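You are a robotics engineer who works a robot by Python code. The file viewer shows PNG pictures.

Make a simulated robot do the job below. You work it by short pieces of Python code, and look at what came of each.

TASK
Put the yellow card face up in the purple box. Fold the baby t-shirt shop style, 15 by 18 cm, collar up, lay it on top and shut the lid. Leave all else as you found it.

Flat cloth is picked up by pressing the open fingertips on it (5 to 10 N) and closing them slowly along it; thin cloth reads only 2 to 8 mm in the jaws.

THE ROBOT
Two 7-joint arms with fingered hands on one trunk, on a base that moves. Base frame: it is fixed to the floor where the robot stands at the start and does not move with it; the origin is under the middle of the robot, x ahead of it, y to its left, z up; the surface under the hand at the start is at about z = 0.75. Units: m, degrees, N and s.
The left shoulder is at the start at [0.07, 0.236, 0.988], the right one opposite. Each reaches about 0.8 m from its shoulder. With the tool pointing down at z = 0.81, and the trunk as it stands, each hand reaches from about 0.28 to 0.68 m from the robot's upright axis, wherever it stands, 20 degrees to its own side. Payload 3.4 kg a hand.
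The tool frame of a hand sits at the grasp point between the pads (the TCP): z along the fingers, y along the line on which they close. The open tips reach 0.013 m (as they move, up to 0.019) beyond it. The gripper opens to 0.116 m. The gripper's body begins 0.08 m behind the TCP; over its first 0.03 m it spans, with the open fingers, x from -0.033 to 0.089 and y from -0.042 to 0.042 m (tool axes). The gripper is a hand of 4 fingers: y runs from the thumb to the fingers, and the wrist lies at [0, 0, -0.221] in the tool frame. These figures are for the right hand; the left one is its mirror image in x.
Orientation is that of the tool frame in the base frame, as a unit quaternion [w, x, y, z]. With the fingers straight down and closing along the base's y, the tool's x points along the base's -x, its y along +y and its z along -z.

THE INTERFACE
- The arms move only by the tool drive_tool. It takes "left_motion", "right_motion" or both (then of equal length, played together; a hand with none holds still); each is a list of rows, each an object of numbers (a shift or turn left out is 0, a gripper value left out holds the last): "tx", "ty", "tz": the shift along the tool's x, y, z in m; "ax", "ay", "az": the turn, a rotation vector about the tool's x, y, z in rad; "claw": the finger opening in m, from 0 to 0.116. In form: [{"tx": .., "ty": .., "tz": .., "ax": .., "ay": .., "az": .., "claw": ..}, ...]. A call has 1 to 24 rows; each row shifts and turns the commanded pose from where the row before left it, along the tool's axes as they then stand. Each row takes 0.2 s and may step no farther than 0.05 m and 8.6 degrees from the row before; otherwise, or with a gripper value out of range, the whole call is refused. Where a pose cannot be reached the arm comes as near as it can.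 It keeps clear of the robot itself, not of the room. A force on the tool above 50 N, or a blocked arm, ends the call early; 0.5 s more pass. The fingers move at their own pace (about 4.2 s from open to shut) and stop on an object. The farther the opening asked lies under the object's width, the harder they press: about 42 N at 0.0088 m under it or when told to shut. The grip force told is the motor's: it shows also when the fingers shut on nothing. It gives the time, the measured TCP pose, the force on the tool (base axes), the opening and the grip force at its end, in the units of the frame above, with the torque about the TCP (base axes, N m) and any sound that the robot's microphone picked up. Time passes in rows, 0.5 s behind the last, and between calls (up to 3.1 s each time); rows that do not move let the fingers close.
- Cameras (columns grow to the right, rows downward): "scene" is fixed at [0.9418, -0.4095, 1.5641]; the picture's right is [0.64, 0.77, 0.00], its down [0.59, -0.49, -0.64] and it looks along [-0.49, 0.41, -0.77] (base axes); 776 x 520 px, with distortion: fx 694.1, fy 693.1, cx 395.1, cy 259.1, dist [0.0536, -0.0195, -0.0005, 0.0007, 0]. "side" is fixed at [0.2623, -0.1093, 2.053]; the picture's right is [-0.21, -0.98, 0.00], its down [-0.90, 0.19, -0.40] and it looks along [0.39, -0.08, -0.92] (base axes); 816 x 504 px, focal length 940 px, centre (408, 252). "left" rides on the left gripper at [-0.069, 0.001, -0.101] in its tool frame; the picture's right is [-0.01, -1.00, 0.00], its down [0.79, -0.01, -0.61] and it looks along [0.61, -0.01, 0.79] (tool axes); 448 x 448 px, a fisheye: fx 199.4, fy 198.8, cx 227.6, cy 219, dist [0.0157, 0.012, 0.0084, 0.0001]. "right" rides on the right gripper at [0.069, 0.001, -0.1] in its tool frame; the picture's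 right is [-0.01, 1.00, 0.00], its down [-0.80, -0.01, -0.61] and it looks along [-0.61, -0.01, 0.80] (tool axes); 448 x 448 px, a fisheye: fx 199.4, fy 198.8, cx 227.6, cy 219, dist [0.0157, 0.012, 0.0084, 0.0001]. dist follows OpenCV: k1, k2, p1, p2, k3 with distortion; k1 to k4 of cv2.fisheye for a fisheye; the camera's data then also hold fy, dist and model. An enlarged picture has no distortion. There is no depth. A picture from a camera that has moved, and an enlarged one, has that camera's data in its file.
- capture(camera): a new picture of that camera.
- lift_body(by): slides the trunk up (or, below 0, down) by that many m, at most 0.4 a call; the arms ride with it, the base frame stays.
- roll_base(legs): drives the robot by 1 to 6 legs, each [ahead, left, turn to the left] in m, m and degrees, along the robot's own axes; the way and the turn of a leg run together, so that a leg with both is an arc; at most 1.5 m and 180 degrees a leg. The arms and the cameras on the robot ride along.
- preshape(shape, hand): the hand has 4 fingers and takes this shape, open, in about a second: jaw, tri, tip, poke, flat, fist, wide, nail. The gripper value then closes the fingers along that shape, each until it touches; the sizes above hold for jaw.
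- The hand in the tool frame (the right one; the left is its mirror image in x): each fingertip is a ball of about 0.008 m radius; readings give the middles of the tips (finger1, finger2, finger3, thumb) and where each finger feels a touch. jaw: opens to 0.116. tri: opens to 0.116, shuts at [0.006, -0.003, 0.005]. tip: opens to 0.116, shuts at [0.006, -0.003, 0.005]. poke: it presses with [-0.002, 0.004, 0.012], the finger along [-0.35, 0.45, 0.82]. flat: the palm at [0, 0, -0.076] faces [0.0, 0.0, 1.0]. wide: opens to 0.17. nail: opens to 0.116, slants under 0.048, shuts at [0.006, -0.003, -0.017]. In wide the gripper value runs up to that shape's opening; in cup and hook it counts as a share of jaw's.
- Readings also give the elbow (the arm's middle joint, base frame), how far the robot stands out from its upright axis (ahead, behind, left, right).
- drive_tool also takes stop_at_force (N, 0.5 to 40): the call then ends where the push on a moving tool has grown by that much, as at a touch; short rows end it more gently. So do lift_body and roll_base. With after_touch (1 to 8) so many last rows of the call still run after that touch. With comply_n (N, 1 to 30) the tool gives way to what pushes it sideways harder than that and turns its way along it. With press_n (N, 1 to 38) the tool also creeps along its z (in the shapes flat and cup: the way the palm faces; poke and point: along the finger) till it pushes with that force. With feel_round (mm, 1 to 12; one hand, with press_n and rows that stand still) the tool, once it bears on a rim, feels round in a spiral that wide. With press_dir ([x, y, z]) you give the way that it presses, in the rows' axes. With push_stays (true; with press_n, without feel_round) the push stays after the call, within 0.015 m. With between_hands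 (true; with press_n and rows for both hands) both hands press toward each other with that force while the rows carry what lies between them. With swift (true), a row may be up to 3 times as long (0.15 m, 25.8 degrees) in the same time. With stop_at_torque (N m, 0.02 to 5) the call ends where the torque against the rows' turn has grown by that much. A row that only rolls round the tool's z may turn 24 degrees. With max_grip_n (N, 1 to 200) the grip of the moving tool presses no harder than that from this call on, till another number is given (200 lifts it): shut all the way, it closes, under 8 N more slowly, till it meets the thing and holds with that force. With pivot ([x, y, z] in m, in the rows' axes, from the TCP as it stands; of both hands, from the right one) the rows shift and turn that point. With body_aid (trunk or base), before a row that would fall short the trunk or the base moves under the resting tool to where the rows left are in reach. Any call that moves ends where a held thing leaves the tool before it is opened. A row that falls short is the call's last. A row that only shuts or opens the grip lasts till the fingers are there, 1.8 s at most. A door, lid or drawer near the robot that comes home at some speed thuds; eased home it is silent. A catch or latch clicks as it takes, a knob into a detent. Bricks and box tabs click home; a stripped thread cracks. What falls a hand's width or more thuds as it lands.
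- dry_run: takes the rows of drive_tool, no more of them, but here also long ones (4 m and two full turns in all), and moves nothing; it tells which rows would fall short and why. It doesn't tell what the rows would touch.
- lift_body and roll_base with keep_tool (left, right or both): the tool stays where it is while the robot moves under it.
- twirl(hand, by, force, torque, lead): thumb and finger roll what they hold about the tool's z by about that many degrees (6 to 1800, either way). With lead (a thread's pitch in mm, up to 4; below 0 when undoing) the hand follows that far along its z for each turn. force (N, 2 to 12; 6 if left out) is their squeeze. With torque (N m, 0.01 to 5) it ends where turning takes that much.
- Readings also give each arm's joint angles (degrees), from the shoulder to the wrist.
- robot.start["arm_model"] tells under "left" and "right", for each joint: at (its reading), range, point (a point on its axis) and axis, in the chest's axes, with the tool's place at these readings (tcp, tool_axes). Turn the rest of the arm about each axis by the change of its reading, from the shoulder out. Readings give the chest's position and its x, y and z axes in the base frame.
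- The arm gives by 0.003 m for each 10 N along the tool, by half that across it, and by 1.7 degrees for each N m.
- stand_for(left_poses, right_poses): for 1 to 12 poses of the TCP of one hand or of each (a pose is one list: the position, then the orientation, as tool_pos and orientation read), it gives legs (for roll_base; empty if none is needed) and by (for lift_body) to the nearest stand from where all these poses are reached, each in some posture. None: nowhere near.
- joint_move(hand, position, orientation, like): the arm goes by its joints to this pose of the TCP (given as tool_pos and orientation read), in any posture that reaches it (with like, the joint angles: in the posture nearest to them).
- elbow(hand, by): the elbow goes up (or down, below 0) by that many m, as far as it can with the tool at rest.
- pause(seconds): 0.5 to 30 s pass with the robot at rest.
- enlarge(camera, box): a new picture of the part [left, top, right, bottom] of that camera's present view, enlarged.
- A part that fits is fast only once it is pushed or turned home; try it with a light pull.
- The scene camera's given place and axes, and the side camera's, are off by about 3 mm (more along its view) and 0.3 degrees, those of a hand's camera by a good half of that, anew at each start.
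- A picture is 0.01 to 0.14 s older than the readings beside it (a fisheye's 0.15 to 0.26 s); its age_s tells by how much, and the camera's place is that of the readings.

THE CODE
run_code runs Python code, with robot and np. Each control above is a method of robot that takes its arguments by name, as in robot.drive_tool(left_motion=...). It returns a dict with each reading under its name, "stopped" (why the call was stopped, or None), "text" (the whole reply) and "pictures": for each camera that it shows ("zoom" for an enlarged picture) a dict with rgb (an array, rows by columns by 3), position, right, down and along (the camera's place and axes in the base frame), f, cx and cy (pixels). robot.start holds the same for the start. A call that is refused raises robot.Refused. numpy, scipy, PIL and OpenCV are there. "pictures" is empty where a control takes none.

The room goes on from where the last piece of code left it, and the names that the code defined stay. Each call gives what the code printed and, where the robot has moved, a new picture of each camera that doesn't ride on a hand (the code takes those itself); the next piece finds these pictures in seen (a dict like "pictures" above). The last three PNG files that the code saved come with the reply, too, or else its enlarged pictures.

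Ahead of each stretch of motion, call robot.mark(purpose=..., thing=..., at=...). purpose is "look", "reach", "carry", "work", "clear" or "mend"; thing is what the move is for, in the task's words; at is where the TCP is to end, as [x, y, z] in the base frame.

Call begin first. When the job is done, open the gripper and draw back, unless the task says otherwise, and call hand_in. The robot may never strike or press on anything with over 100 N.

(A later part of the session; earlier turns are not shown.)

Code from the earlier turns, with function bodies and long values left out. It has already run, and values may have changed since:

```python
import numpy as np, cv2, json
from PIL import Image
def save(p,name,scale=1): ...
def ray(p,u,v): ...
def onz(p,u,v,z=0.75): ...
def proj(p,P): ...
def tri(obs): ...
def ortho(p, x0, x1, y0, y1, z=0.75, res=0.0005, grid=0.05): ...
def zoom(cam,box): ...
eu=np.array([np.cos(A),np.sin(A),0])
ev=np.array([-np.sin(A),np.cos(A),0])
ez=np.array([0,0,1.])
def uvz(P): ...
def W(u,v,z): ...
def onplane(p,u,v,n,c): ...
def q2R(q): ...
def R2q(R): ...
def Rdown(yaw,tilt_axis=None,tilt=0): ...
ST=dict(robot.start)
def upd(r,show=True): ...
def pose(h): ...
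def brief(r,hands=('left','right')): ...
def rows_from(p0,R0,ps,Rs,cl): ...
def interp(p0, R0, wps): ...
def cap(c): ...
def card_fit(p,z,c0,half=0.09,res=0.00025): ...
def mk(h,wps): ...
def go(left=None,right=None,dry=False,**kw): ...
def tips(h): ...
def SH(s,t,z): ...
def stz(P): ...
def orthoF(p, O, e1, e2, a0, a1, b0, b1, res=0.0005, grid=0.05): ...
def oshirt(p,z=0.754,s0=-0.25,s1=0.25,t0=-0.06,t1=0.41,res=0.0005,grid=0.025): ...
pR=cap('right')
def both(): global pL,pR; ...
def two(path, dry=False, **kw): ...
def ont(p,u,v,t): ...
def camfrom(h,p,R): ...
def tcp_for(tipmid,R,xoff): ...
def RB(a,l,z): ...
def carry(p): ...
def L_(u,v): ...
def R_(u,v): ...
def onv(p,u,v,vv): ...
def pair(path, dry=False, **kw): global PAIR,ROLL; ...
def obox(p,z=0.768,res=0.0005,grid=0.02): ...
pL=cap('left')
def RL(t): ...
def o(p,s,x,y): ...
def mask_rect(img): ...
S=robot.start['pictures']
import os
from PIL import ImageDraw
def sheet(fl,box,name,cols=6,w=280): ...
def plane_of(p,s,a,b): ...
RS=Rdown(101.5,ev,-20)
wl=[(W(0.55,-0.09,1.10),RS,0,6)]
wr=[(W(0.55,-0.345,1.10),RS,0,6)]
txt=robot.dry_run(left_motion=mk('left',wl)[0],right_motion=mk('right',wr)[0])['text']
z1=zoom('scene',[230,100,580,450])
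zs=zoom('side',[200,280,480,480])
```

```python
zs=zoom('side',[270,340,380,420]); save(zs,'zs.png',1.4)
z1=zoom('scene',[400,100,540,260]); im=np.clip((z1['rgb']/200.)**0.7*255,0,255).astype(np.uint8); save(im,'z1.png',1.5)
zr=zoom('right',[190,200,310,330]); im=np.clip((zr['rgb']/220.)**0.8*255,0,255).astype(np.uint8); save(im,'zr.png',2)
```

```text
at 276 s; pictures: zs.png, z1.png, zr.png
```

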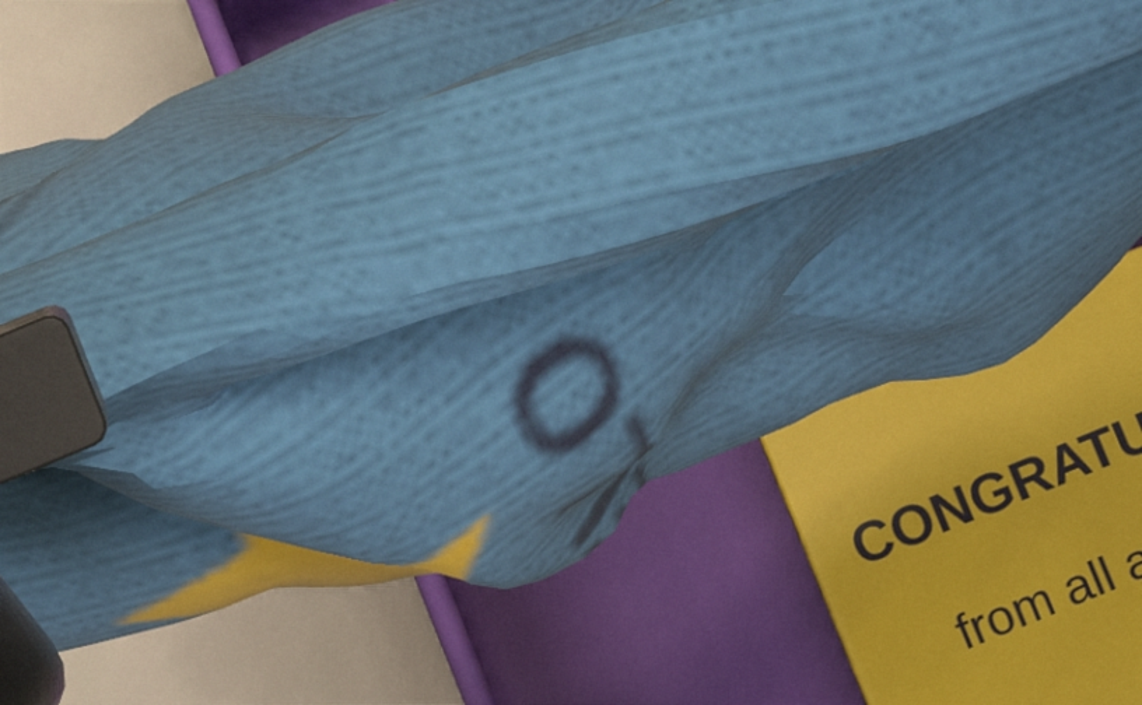

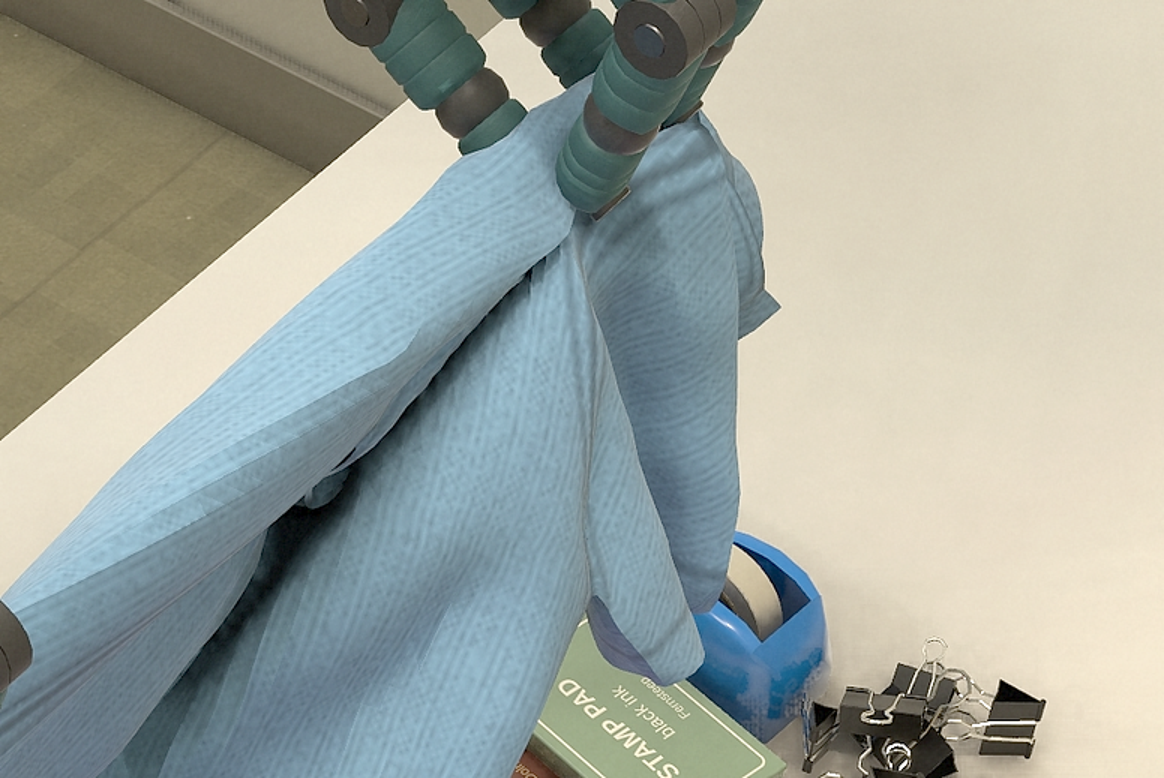

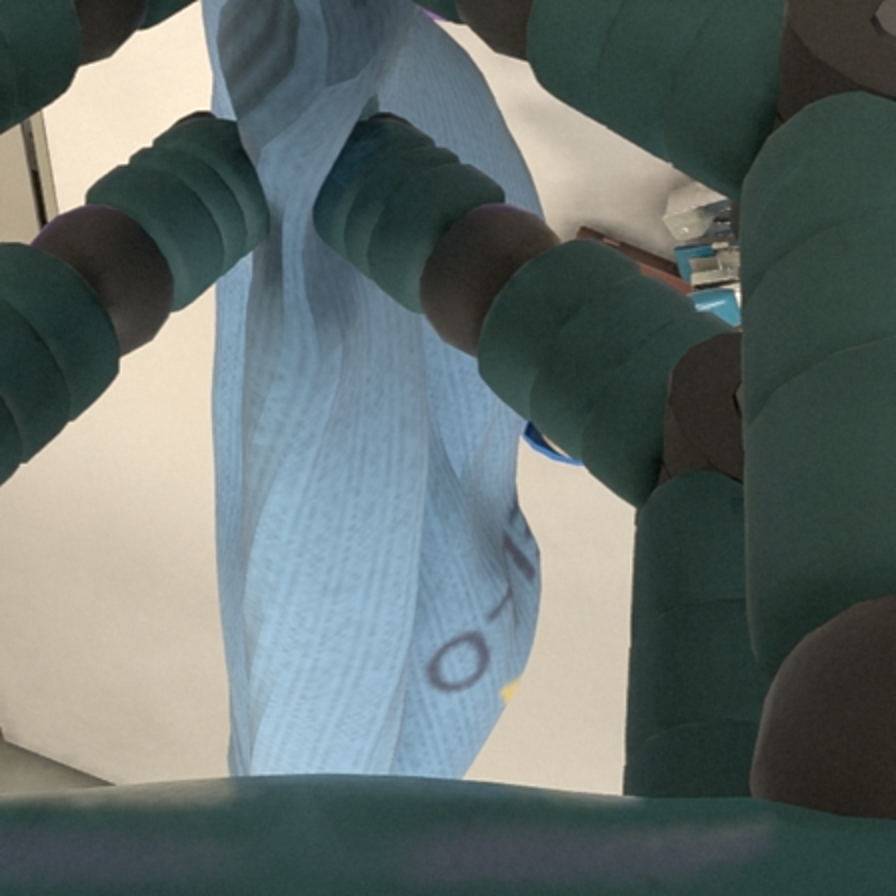

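```python
import json
lf=sorted(f for f in os.listdir('pics') if f.endswith('left.png')); print(lf[-8:])
def load(f):
    d=json.load(open('pics/'+f[:-4]+'.json')); d={k:(np.array(v) if isinstance(v,list) else v) for k,v in d.items()}; d['rgb']=np.array(Image.open('pics/'+f).convert('RGB')); return d
for f in lf[-6:]:
    d=load(f); print(f,uvz(d['position']))
sel=[f for f in lf if 75<=int(f[:3])<=185]; print(sel)
def sheet2(fl,name,cols=5,w=340):
    rows=(len(fl)+cols-1)//cols; S_=Image.new('RGB',(cols*w,rows*w))
    for i,f in enumerate(fl):
        im=Image.open('pics/'+f).convert('RGB').resize((w,w),Image.BICUBIC); ImageDraw.Draw(im).text((3,3),f[:-4],fill=(255,0,0)); S_.paste(im,((i%cols)*w,(i//cols)*w))
    S_.save(name)
sheet2(['000_left.png']+sel[:14],'a.png')
```

```text
['389_left.png', '398_left.png', '404_left.png', '415_left.png', '422_left.png', '429_left.png', '434_left.png', '440_left.png']
404_left.png [ 0.4666 -0.1373  1.0167]
415_left.png [ 0.6817 -0.1312  0.9855]
422_left.png [ 0.6863 -0.1323  0.9255]
429_left.png [ 0.6861 -0.131   0.9265]
434_left.png [ 0.6099 -0.0546  1.0799]
440_left.png [ 0.5146 -0.0234  1.1931]
['077_left.png', '083_left.png', '088_left.png', '092_left.png', '098_left.png', '104_left.png', '111_left.png', '118_left.png', '124_left.png', '129_left.png', '134_left.png', '139_left.png', '144_left.png', '153_left.png', '159_left.png', '166_left.png', '172_left.png', '177_left.png', '184_left.png']
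at 276 s; pictures: a.png
```

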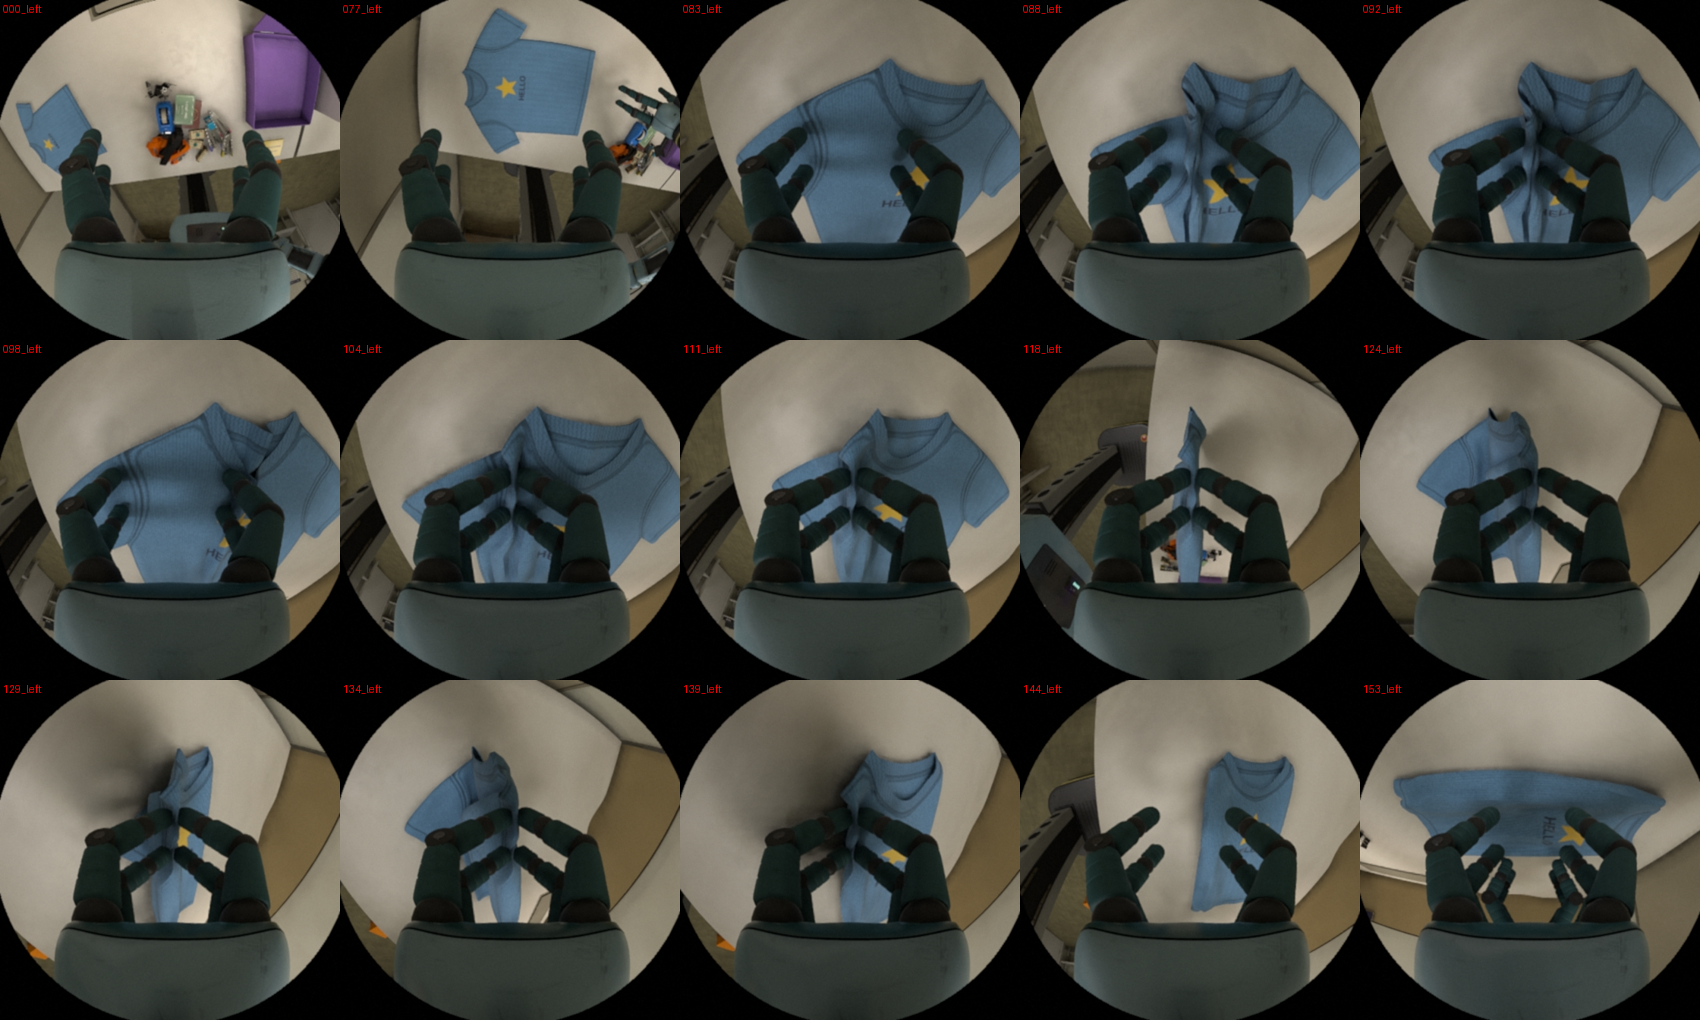

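```python
for (x,y) in [(495,135),(615,195)]: print('skirting',uvz(onz(S['scene'],x/1.5,y/1.5,0.0)))
a=load('415_left.png'); b=load('422_left.png')
for (x,y) in [(20,575),(130,635),(80,475)]: print('carton rim z.3',uvz(onz(a,x/1.8,y/1.8,0.3)),'z0',uvz(onz(a,x/1.8,y/1.8,0.0)))
p77=load('077_left.png'); save(p77,'a.png',2); print(uvz(p77['position']))
p118=load('118_left.png'); save(p118,'b.png',2); print(uvz(p118['position']))
save(a,'c.png',2)
```

```text
skirting [-0.6633  0.9122  0.    ]
skirting [-0.296   0.9175  0.    ]
carton rim z.3 [-5.0289  2.895   0.3   ] z0 [-7.5281  4.2194  0.    ]
carton rim z.3 [-6.0014  1.2793  0.3   ] z0 [-8.9262  1.8966  0.    ]
carton rim z.3 [-0.8547  0.7003  0.3   ] z0 [-1.5271  1.0642 -0.    ]
[0.5748 0.5547 1.1791]
[0.3787 0.6552 1.1698]
at 276 s; pictures: a.png, b.png, c.png
```

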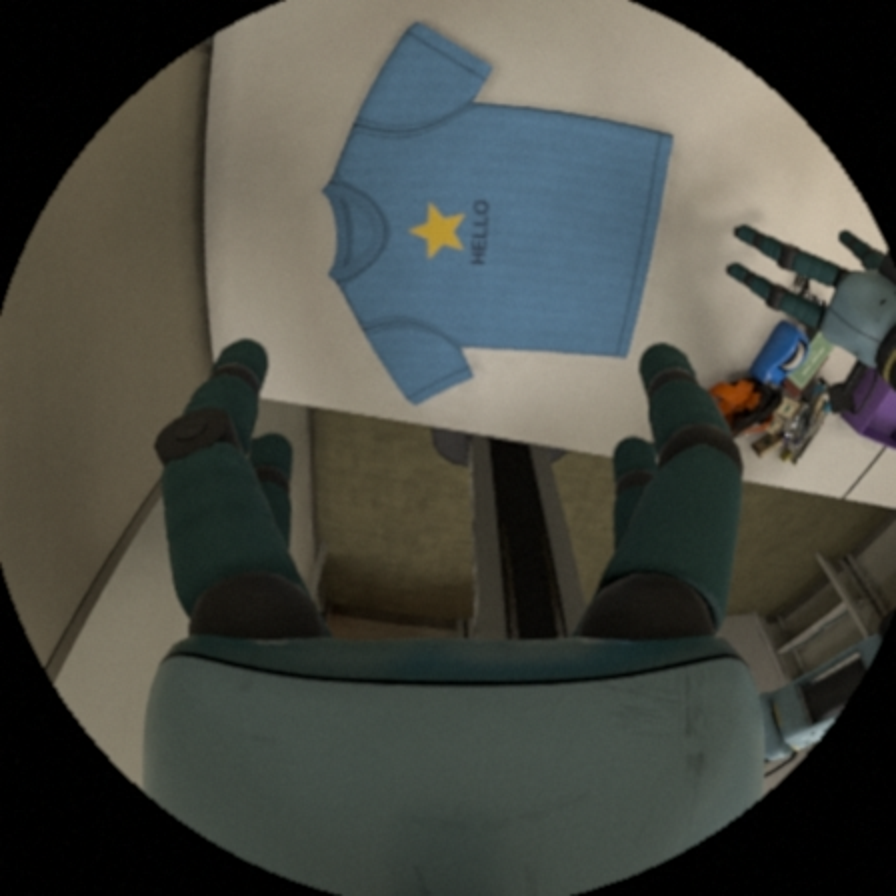

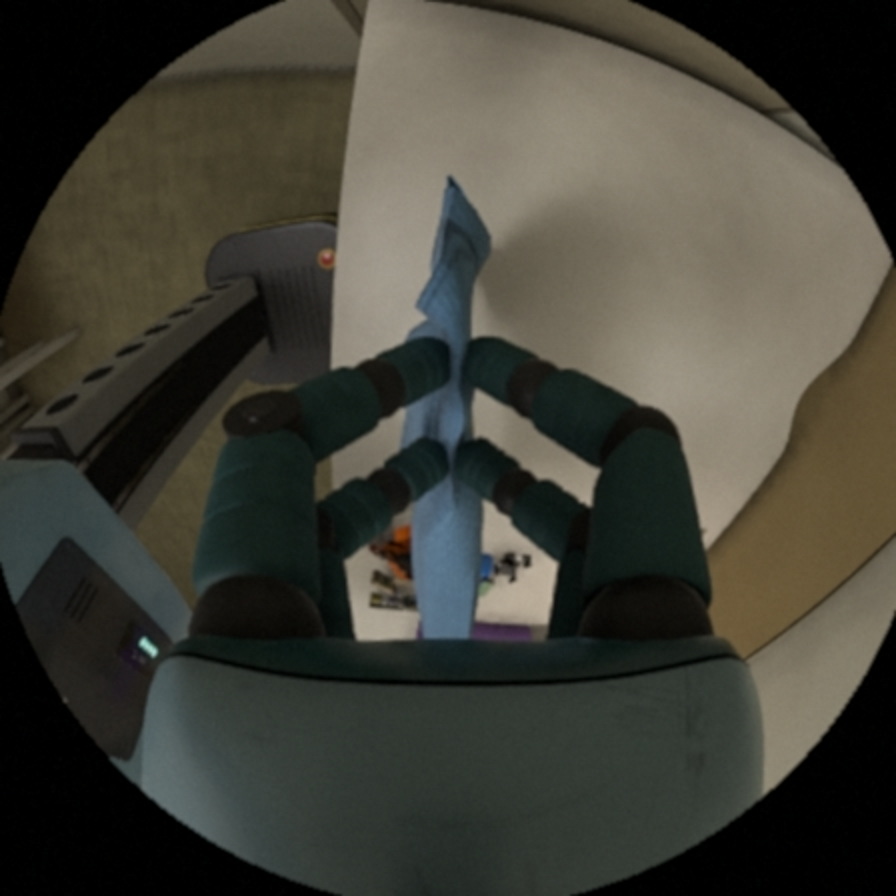

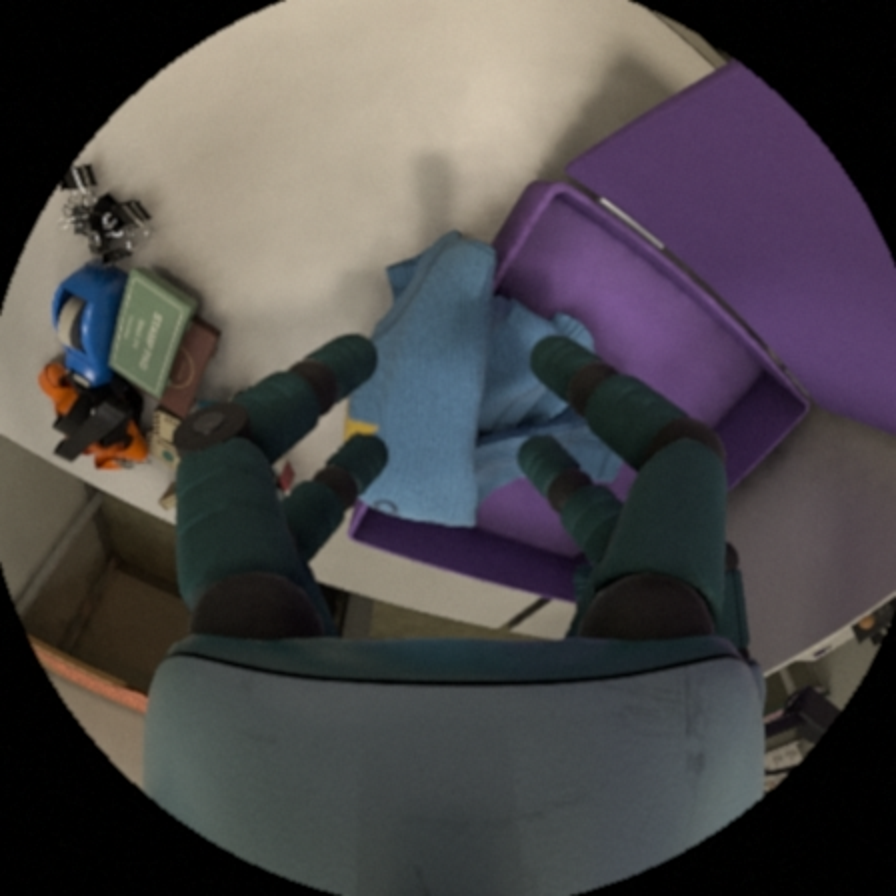

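```python
bx,by,hb=ST['robot x, y, heading']; print(bx,by,hb)
tgt=W(0.06,0.29,0); d=tgt[:2]-np.array([bx,by]); h=np.radians(hb)
ah=d@[np.cos(h),np.sin(h)]; lf_=d@[-np.sin(h),np.cos(h)]; print(ah,lf_)
robot.mark(purpose="mend",thing="baby t-shirt, carry to the free table",at=W(0.49,0.40,1.10).tolist())
# one arc: way given along the start axes turned by half the turn
turn=12; c,s_=np.cos(np.radians(turn/2)),np.sin(np.radians(turn/2))
r=brief(robot.roll_base(legs=[[float(ah*c+lf_*s_),float(-ah*s_+lf_*c),turn]]))
bx,by,hb=r['robot x, y, heading']; print('base',uvz([bx,by,0]),hb-11.5); CMD={}
```

```text
0.1412 -0.1826 11.6
-0.04109314300126644 0.49715748164555
t 279.9 stopped None | clock: 279.9
  left p [0.369, 0.5811, 1.0987] uvz [0.4774 0.4959 1.0987] F [1.0, -0.4, -0.8] w 0.0 g 29.9 q [105.8, 39.7, -76.4, 113.7, -88.9, 101.3, 73.8] elb [0.2603 0.7328 1.213 ]
  right p [0.4707, 0.3488, 1.0992] uvz [0.5308 0.248  1.0992] F [-0.5, 1.3, -0.8] w 0.0112 g 30.3 q [118.4, 46.4, -90.0, 115.3, -82.2, 93.0, 68.9] elb [ 0.3928 -0.0605  1.244 ]
base [0.0603 0.2923 0.    ] 11.5
at 280 s; pictures: scene, side
```

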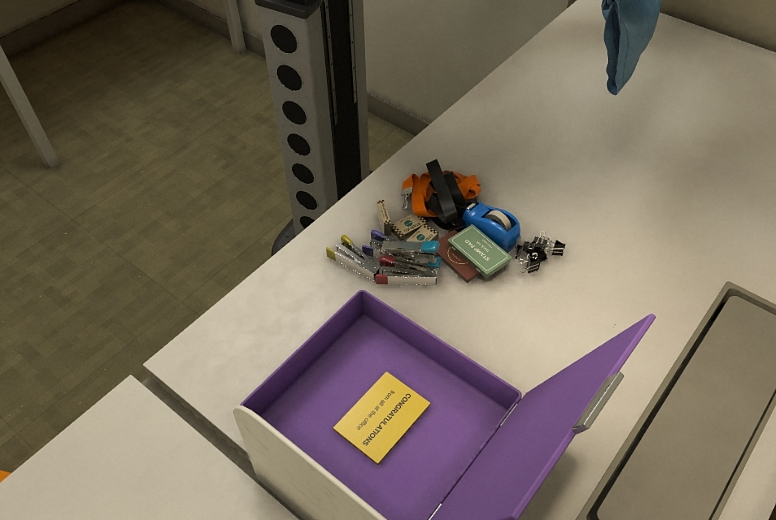

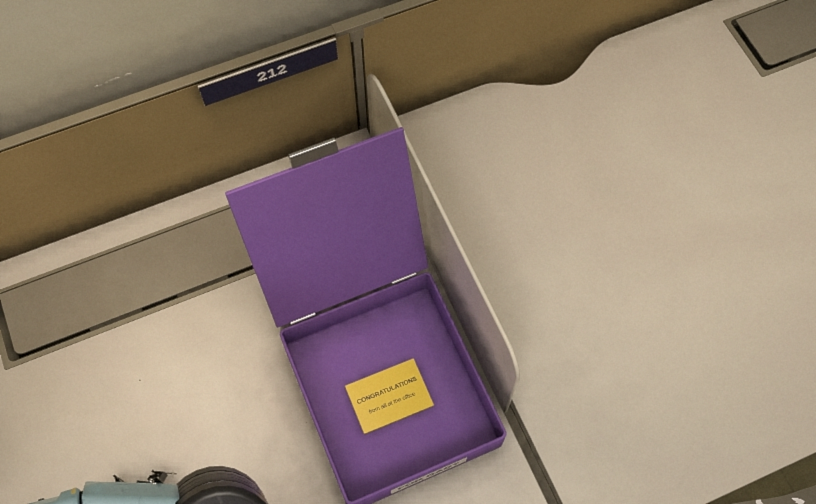

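```python
ph=np.radians(12); es=eu*np.cos(ph)+ev*np.sin(ph); et=-eu*np.sin(ph)+ev*np.cos(ph); B=11.5+12
H0=W(0.47,0.275,0)      # hem end of the right fold
def RR(tilt,yaw=0): return Rdown(90+B+yaw,et,-tilt)
path=[(0.19,0.96,20,6),(0.18,0.925,20,2),(0.06,0.81,22,6),(0.03,0.785,20,2),(0.0,0.778,15,2)]
wl=[(SH(s,0.285,z),RR(t),0,n) for s,z,t,n in path]; wr=[(SH(s,0.032,z),RR(t),0,n) for s,z,t,n in path]
robot.mark(purpose="mend",thing="baby t-shirt, lay it out face down",at=SH(0,0.285,0.778).tolist())
txt=robot.dry_run(left_motion=mk('left',wl)[0],right_motion=mk('right',wr)[0])['text']; print(txt)
if txt.startswith('every'): r=go(left=wl,right=wr)
```

```text
every row is in reach
left fingertips at the last pose, as now bent (base frame): [[0.274, 0.636, 0.771], [0.293, 0.603, 0.771], [0.308, 0.609, 0.777], [0.288, 0.641, 0.775]]
right fingertips at the last pose, as now bent (base frame): [[0.394, 0.372, 0.774], [0.379, 0.407, 0.774], [0.395, 0.414, 0.778], [0.409, 0.379, 0.778]]
t 284.0 stopped None | clock: 284.0
  left p [0.2919, 0.624, 0.7783] uvz [0.4104 0.5533 0.7783] F [0.7, 0.0, -1.2] w 0.0 g 29.4 q [70.2, 57.8, -100.2, 126.6, -130.7, 71.5, 77.7] elb [0.1889 0.7831 1.082 ]
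  right p [0.393, 0.3918, 0.7782] uvz [0.4632 0.3056 0.7782] F [-0.1, 1.0, -0.3] w 0.0112 g 29.9 q [86.1, 29.8, -115.1, 117.4, -122.5, 69.2, 97.4] elb [0.4431 0.016  1.115 ]
   left joints allow a turn about the tool's z of: [270.0, -100.0]
   right joints allow a turn about the tool's z of: [120.0, -290.0]
at 284 s; pictures: scene, side
```

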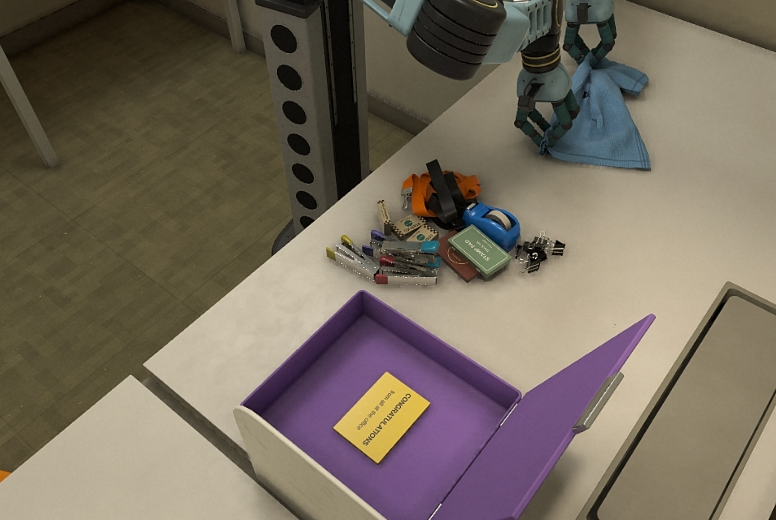

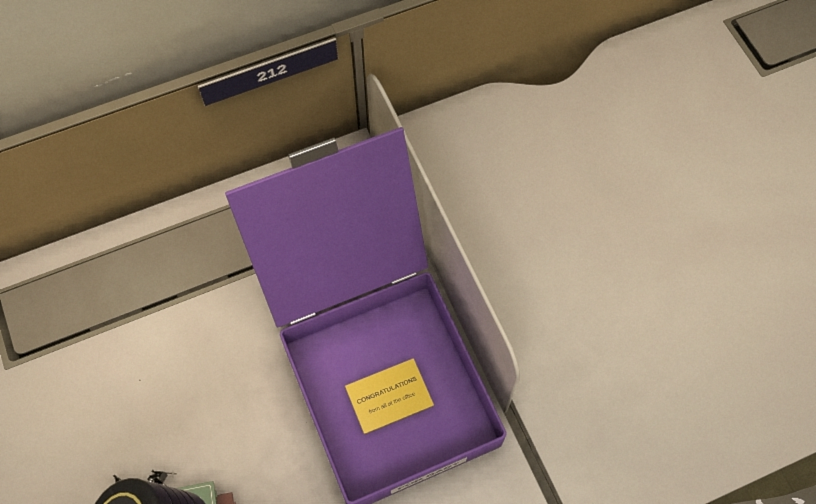

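```python
both()
z1=zoom('scene',[480,20,776,220]); save(z1,'z1.png',1.5)
```

```text
at 285 s; pictures: lr.png, z1.png
```

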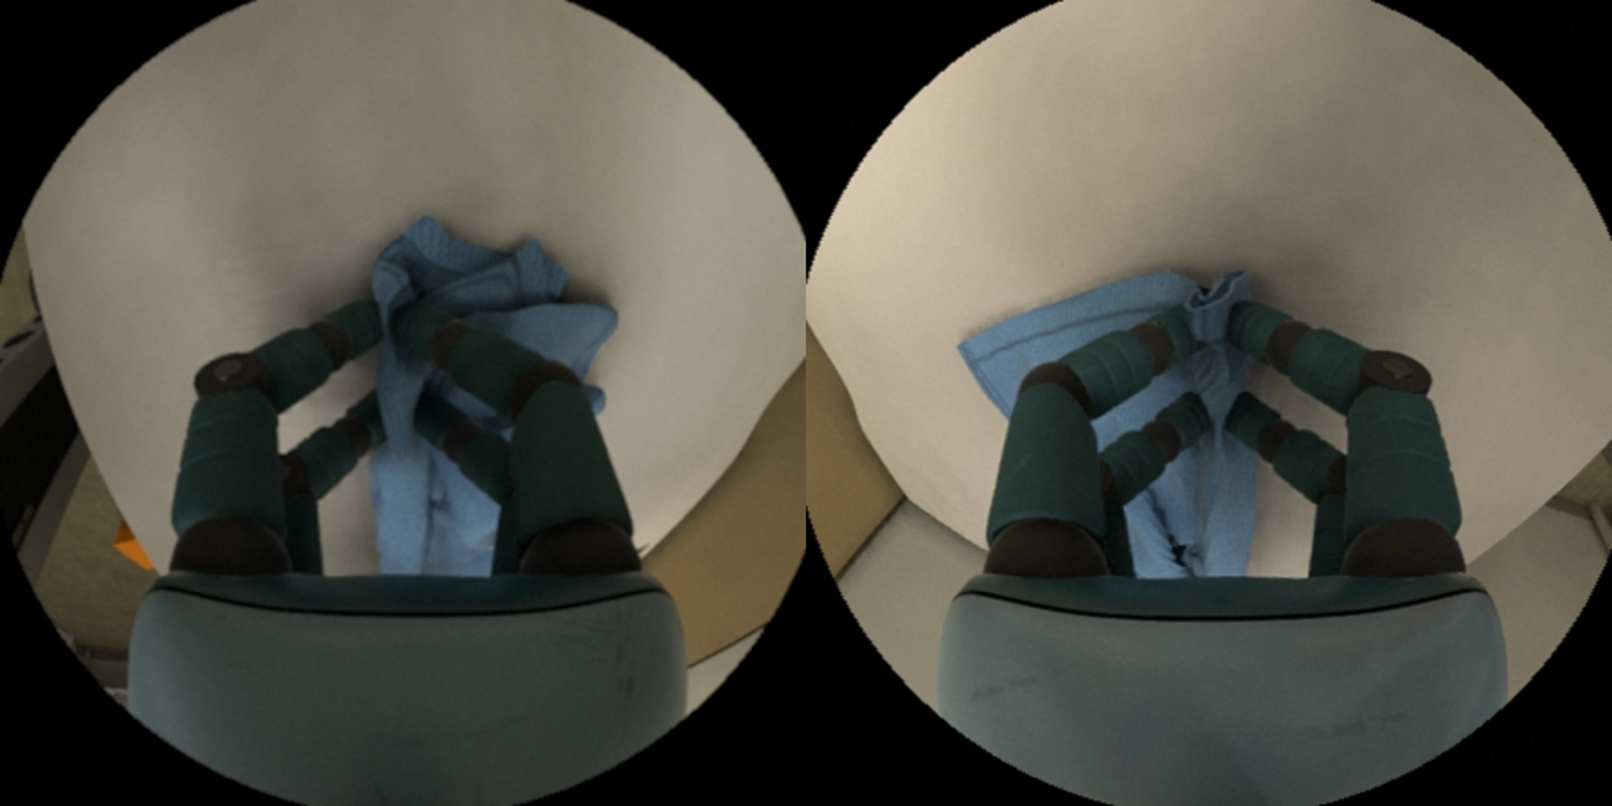

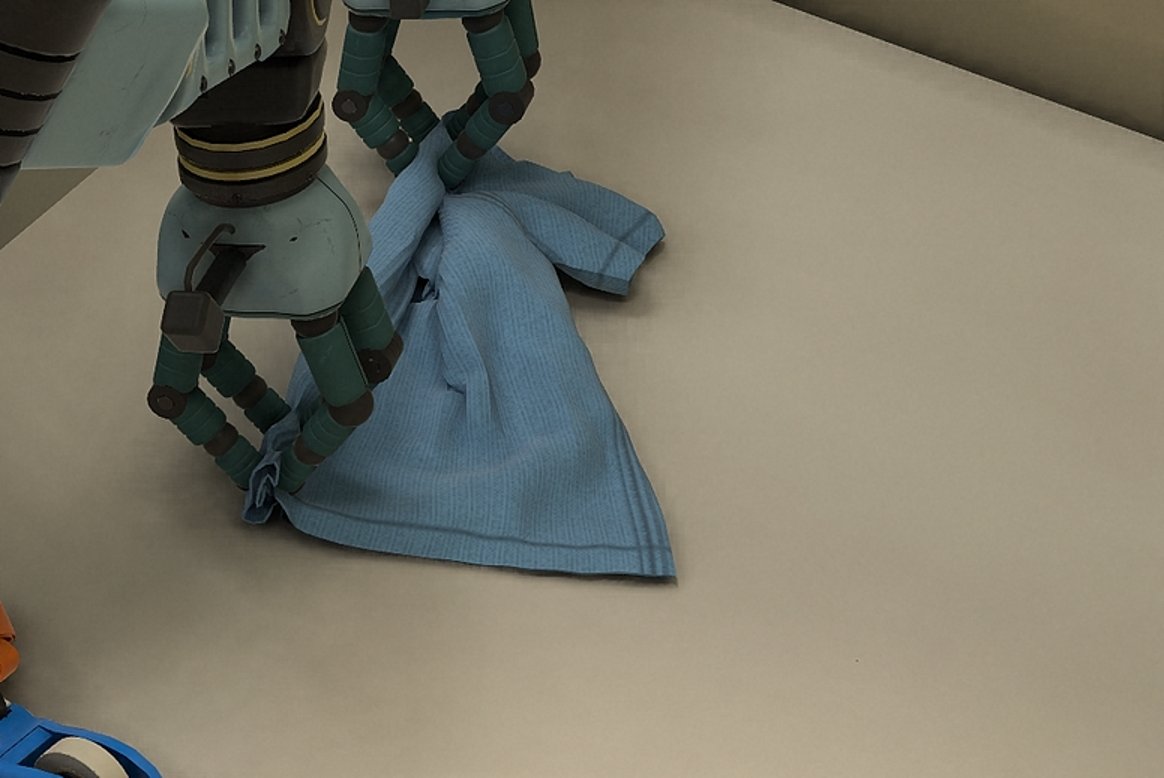

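```python
robot.mark(purpose="clear",thing="baby t-shirt",at=SH(0.03,0.27,0.90).tolist())
r=go(left=[(None,None,0.04,2),(SH(0.0,0.285,0.81),RR(12),0.04,2)],right=[(None,None,0.04,2),(SH(0.0,0.032,0.81),RR(12),0.04,2)])
print(tips('left'),tips('right'))
if r['stopped'] is None and r['left_width']>0.035 and r['right_width']>0.035:
    r=go(left=[(SH(0.05,0.25,0.92),RR(10),0.04,4)],right=[(SH(0.05,0.05,0.92),RR(10),0.04,4)])
```

```text
t 287.4 stopped None | clock: 287.4
  left p [0.2911, 0.6234, 0.8105] uvz [0.4095 0.5528 0.8105] F [0.2, 0.7, -0.7] w 0.0371 g 0.0 q [75.0, 58.5, -98.1, 127.8, -121.1, 75.1, 74.7] elb [0.1913 0.7846 1.098 ]
  right p [0.3925, 0.3923, 0.8097] uvz [0.4628 0.3062 0.8097] F [-0.1, 0.5, -0.9] w 0.041 g 0.0 q [89.2, 31.4, -111.5, 118.4, -114.1, 71.3, 93.0] elb [0.4419 0.0101 1.131 ]
   left joints allow a turn about the tool's z of: [260.0, -100.0]
   right joints allow a turn about the tool's z of: [120.0, -270.0]
[array([0.382 , 0.5668, 0.7997]), array([0.3892, 0.529 , 0.8001]), array([0.44  , 0.54  , 0.8116]), array([0.4334, 0.5766, 0.8105])] [array([0.4409, 0.2823, 0.7991]), array([0.4329, 0.32  , 0.7994]), array([0.4866, 0.3312, 0.8105]), array([0.4949, 0.2946, 0.8114])]
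t 288.8 stopped None | clock: 288.8
  left p [0.3512, 0.6113, 0.9202] uvz [0.466  0.529  0.9202] F [0.4, 0.0, -0.8] w 0.0392 g 0.0 q [88.1, 48.4, -87.6, 118.2, -100.2, 88.0, 70.1] elb [0.2396 0.7615 1.132 ]
  right p [0.4316, 0.4281, 0.9203] uvz [0.5083 0.3335 0.9203] F [0.6, 1.0, -0.4] w 0.041 g 0.0 q [98.9, 28.7, -98.8, 108.7, -94.0, 81.7, 80.2] elb [0.4435 0.023  1.172 ]
   left joints allow a turn about the tool's z of: [240.0, -100.0]
   right joints allow a turn about the tool's z of: [90.0, -250.0]
at 289 s; pictures: scene, side
```

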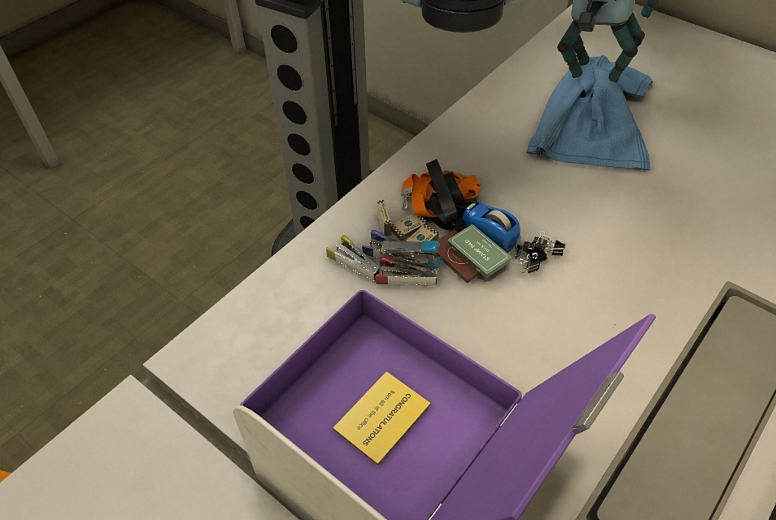

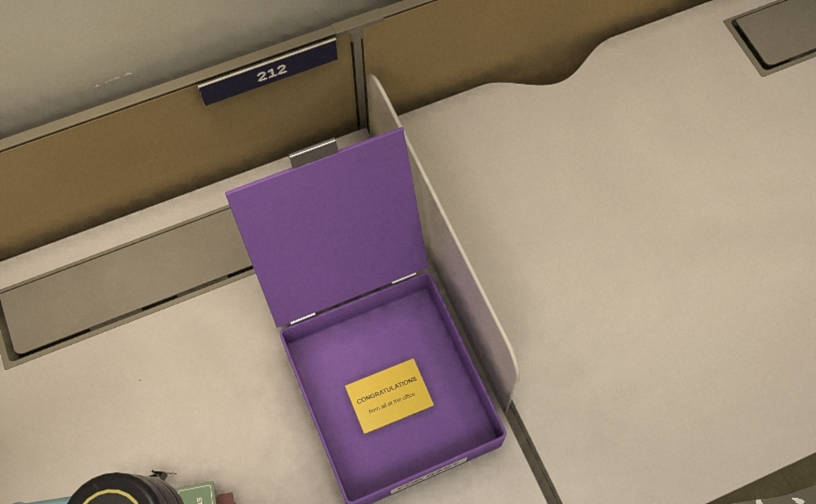

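```python
both()
z1=zoom('scene',[500,20,720,200]); save(z1,'z1.png',1.5)
def osh(p,z=0.757,res=0.0008): return orthoF(p,H0+ez*z,es,et,-0.15,0.33,-0.06,0.42,res,0.05)
save(np.hstack([osh(pL),osh(pR),osh(z1)]),'o.png',1)
```

```text
at 289 s; pictures: lr.png, z1.png, o.png
```

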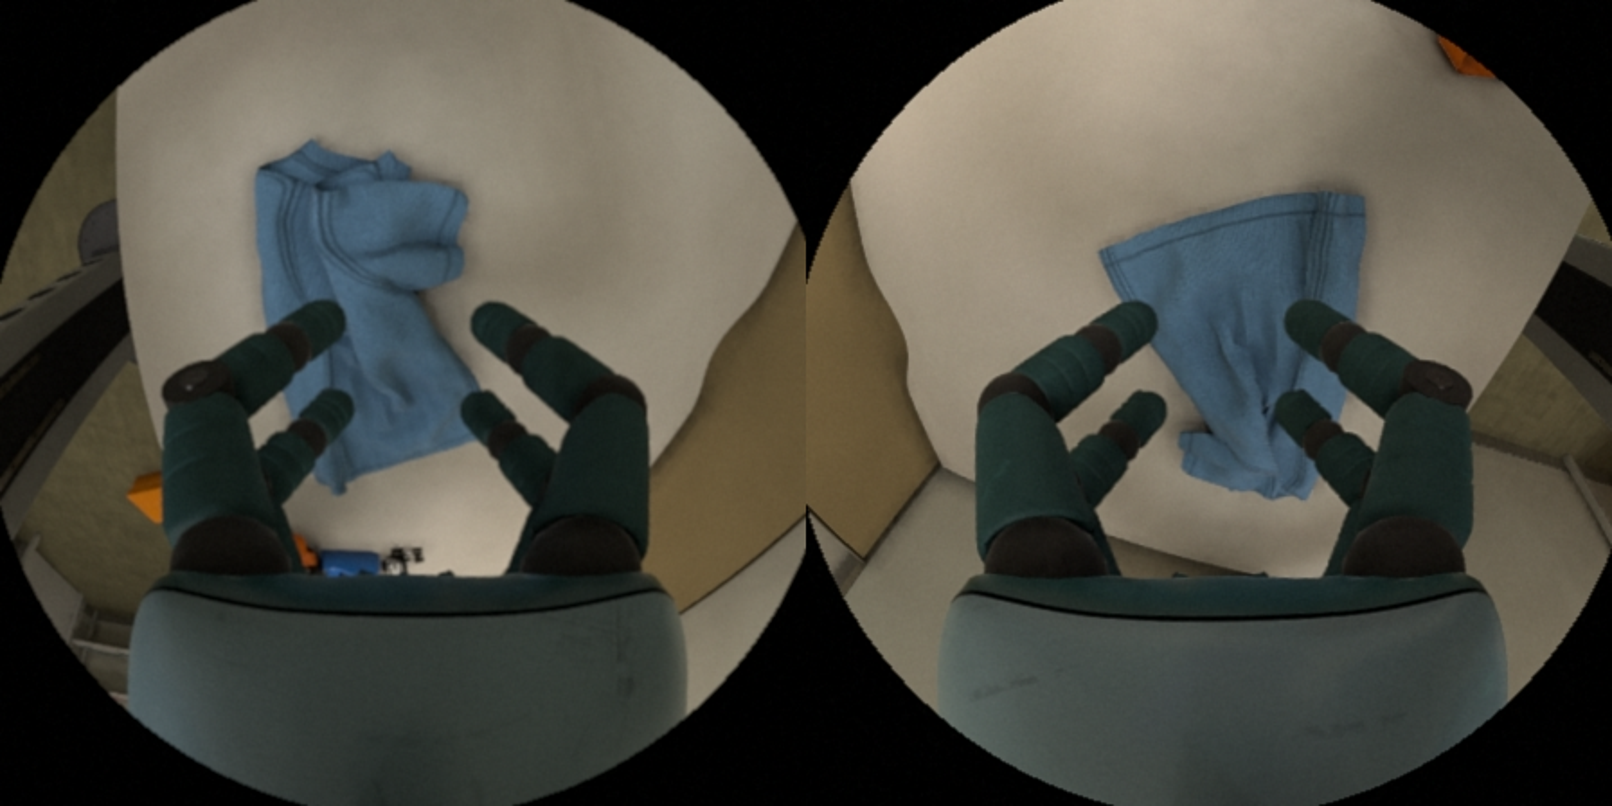

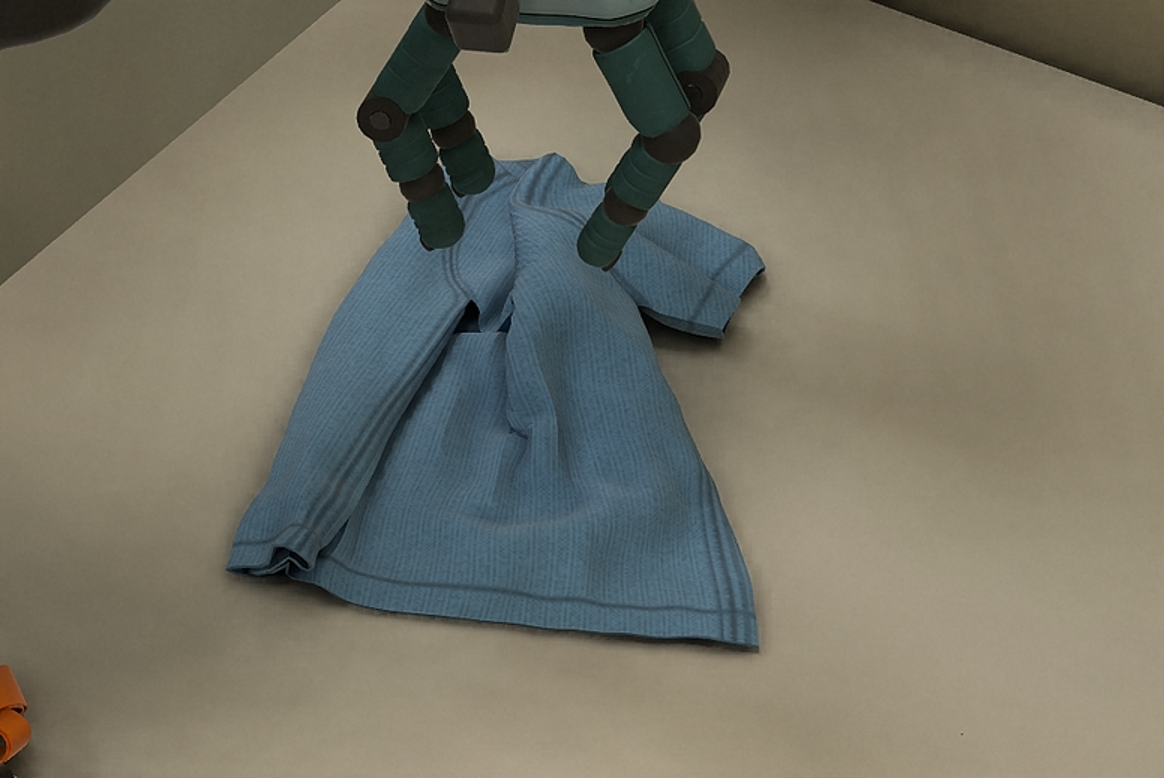

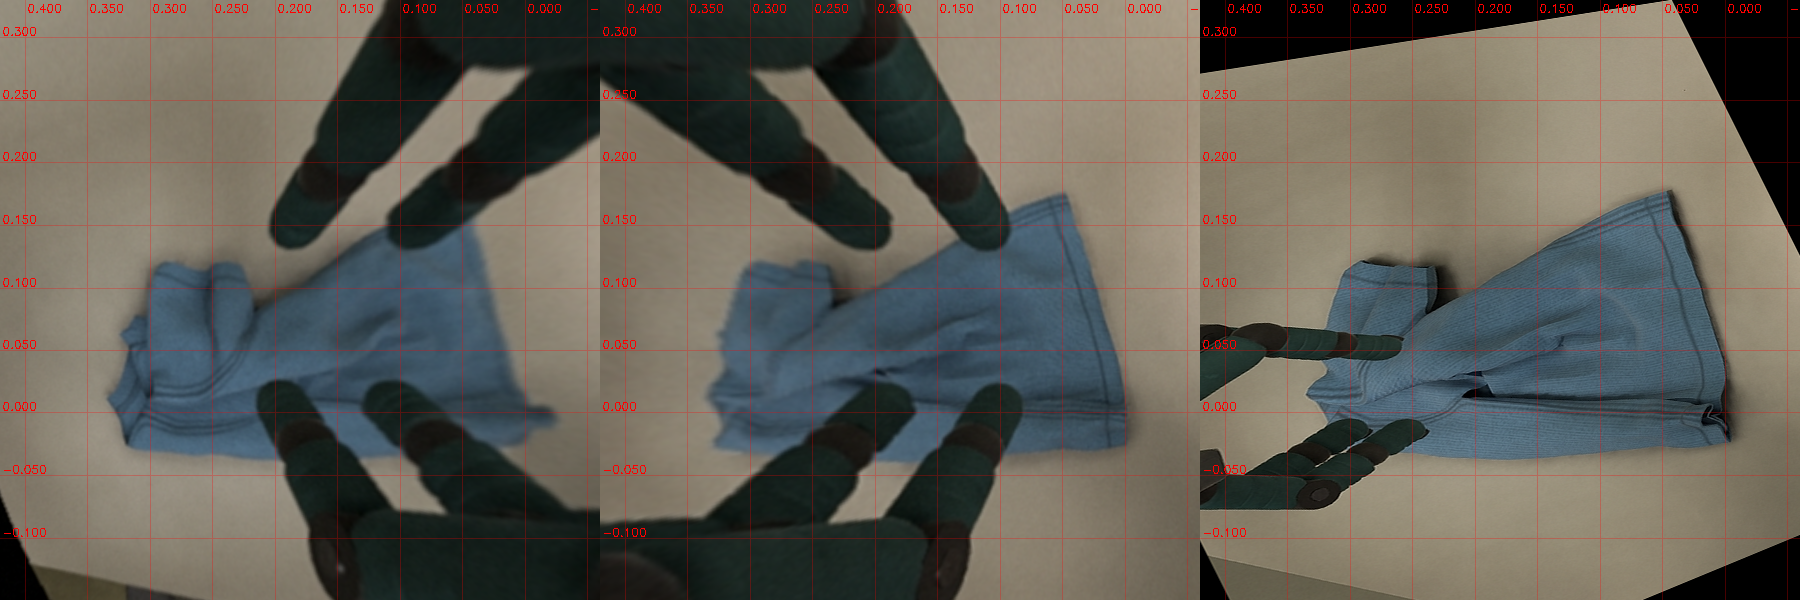

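```python
pts={'sleeve top':[L_(467,197),R_(1182,470),o(z1,1.5,764,265)],
'sleeve low':[L_(460,275),R_(1180,433),o(z1,1.5,722,336)],
'armpit':[L_(420,291),o(z1,1.5,640,306)],
'far hem':[R_(1100,253),o(z1,1.5,758,650)],
'near hem':[R_(1365,197),o(z1,1.5,227,570)],
'snag2':[R_(1268,412),o(z1,1.5,505,325)]}
for k,v in pts.items():
    X,e=tri(v); print(k,np.round(stz(X),4),e)
zl=zoom('left',[125,60,285,220]); im=np.clip((zl['rgb']/170.)**0.8*255,0,255).astype(np.uint8); save(im,'zl.png',2)
z3=zoom('scene',[560,60,660,150]); im=np.clip((z3['rgb']/190.)**0.8*255,0,255).astype(np.uint8); save(im,'z3.png',1.5)
```

```text
sleeve top [0.1199 0.2919 0.7601] [0.0011, 0.0026, 0.0024]
sleeve low [0.1169 0.231  0.7621] [0.0006, 0.0025, 0.0022]
armpit [0.0828 0.221  0.7701] [0.0011, 0.0011]
far hem [0.1779 0.0518 0.7507] [0.0003, 0.0003]
near hem [-0.0252  0.0003  0.7537] [0.0018, 0.0018]
snag2 [0.0306 0.1985 0.7577] [0.001, 0.001]
at 289 s; pictures: zl.png, z3.png
```

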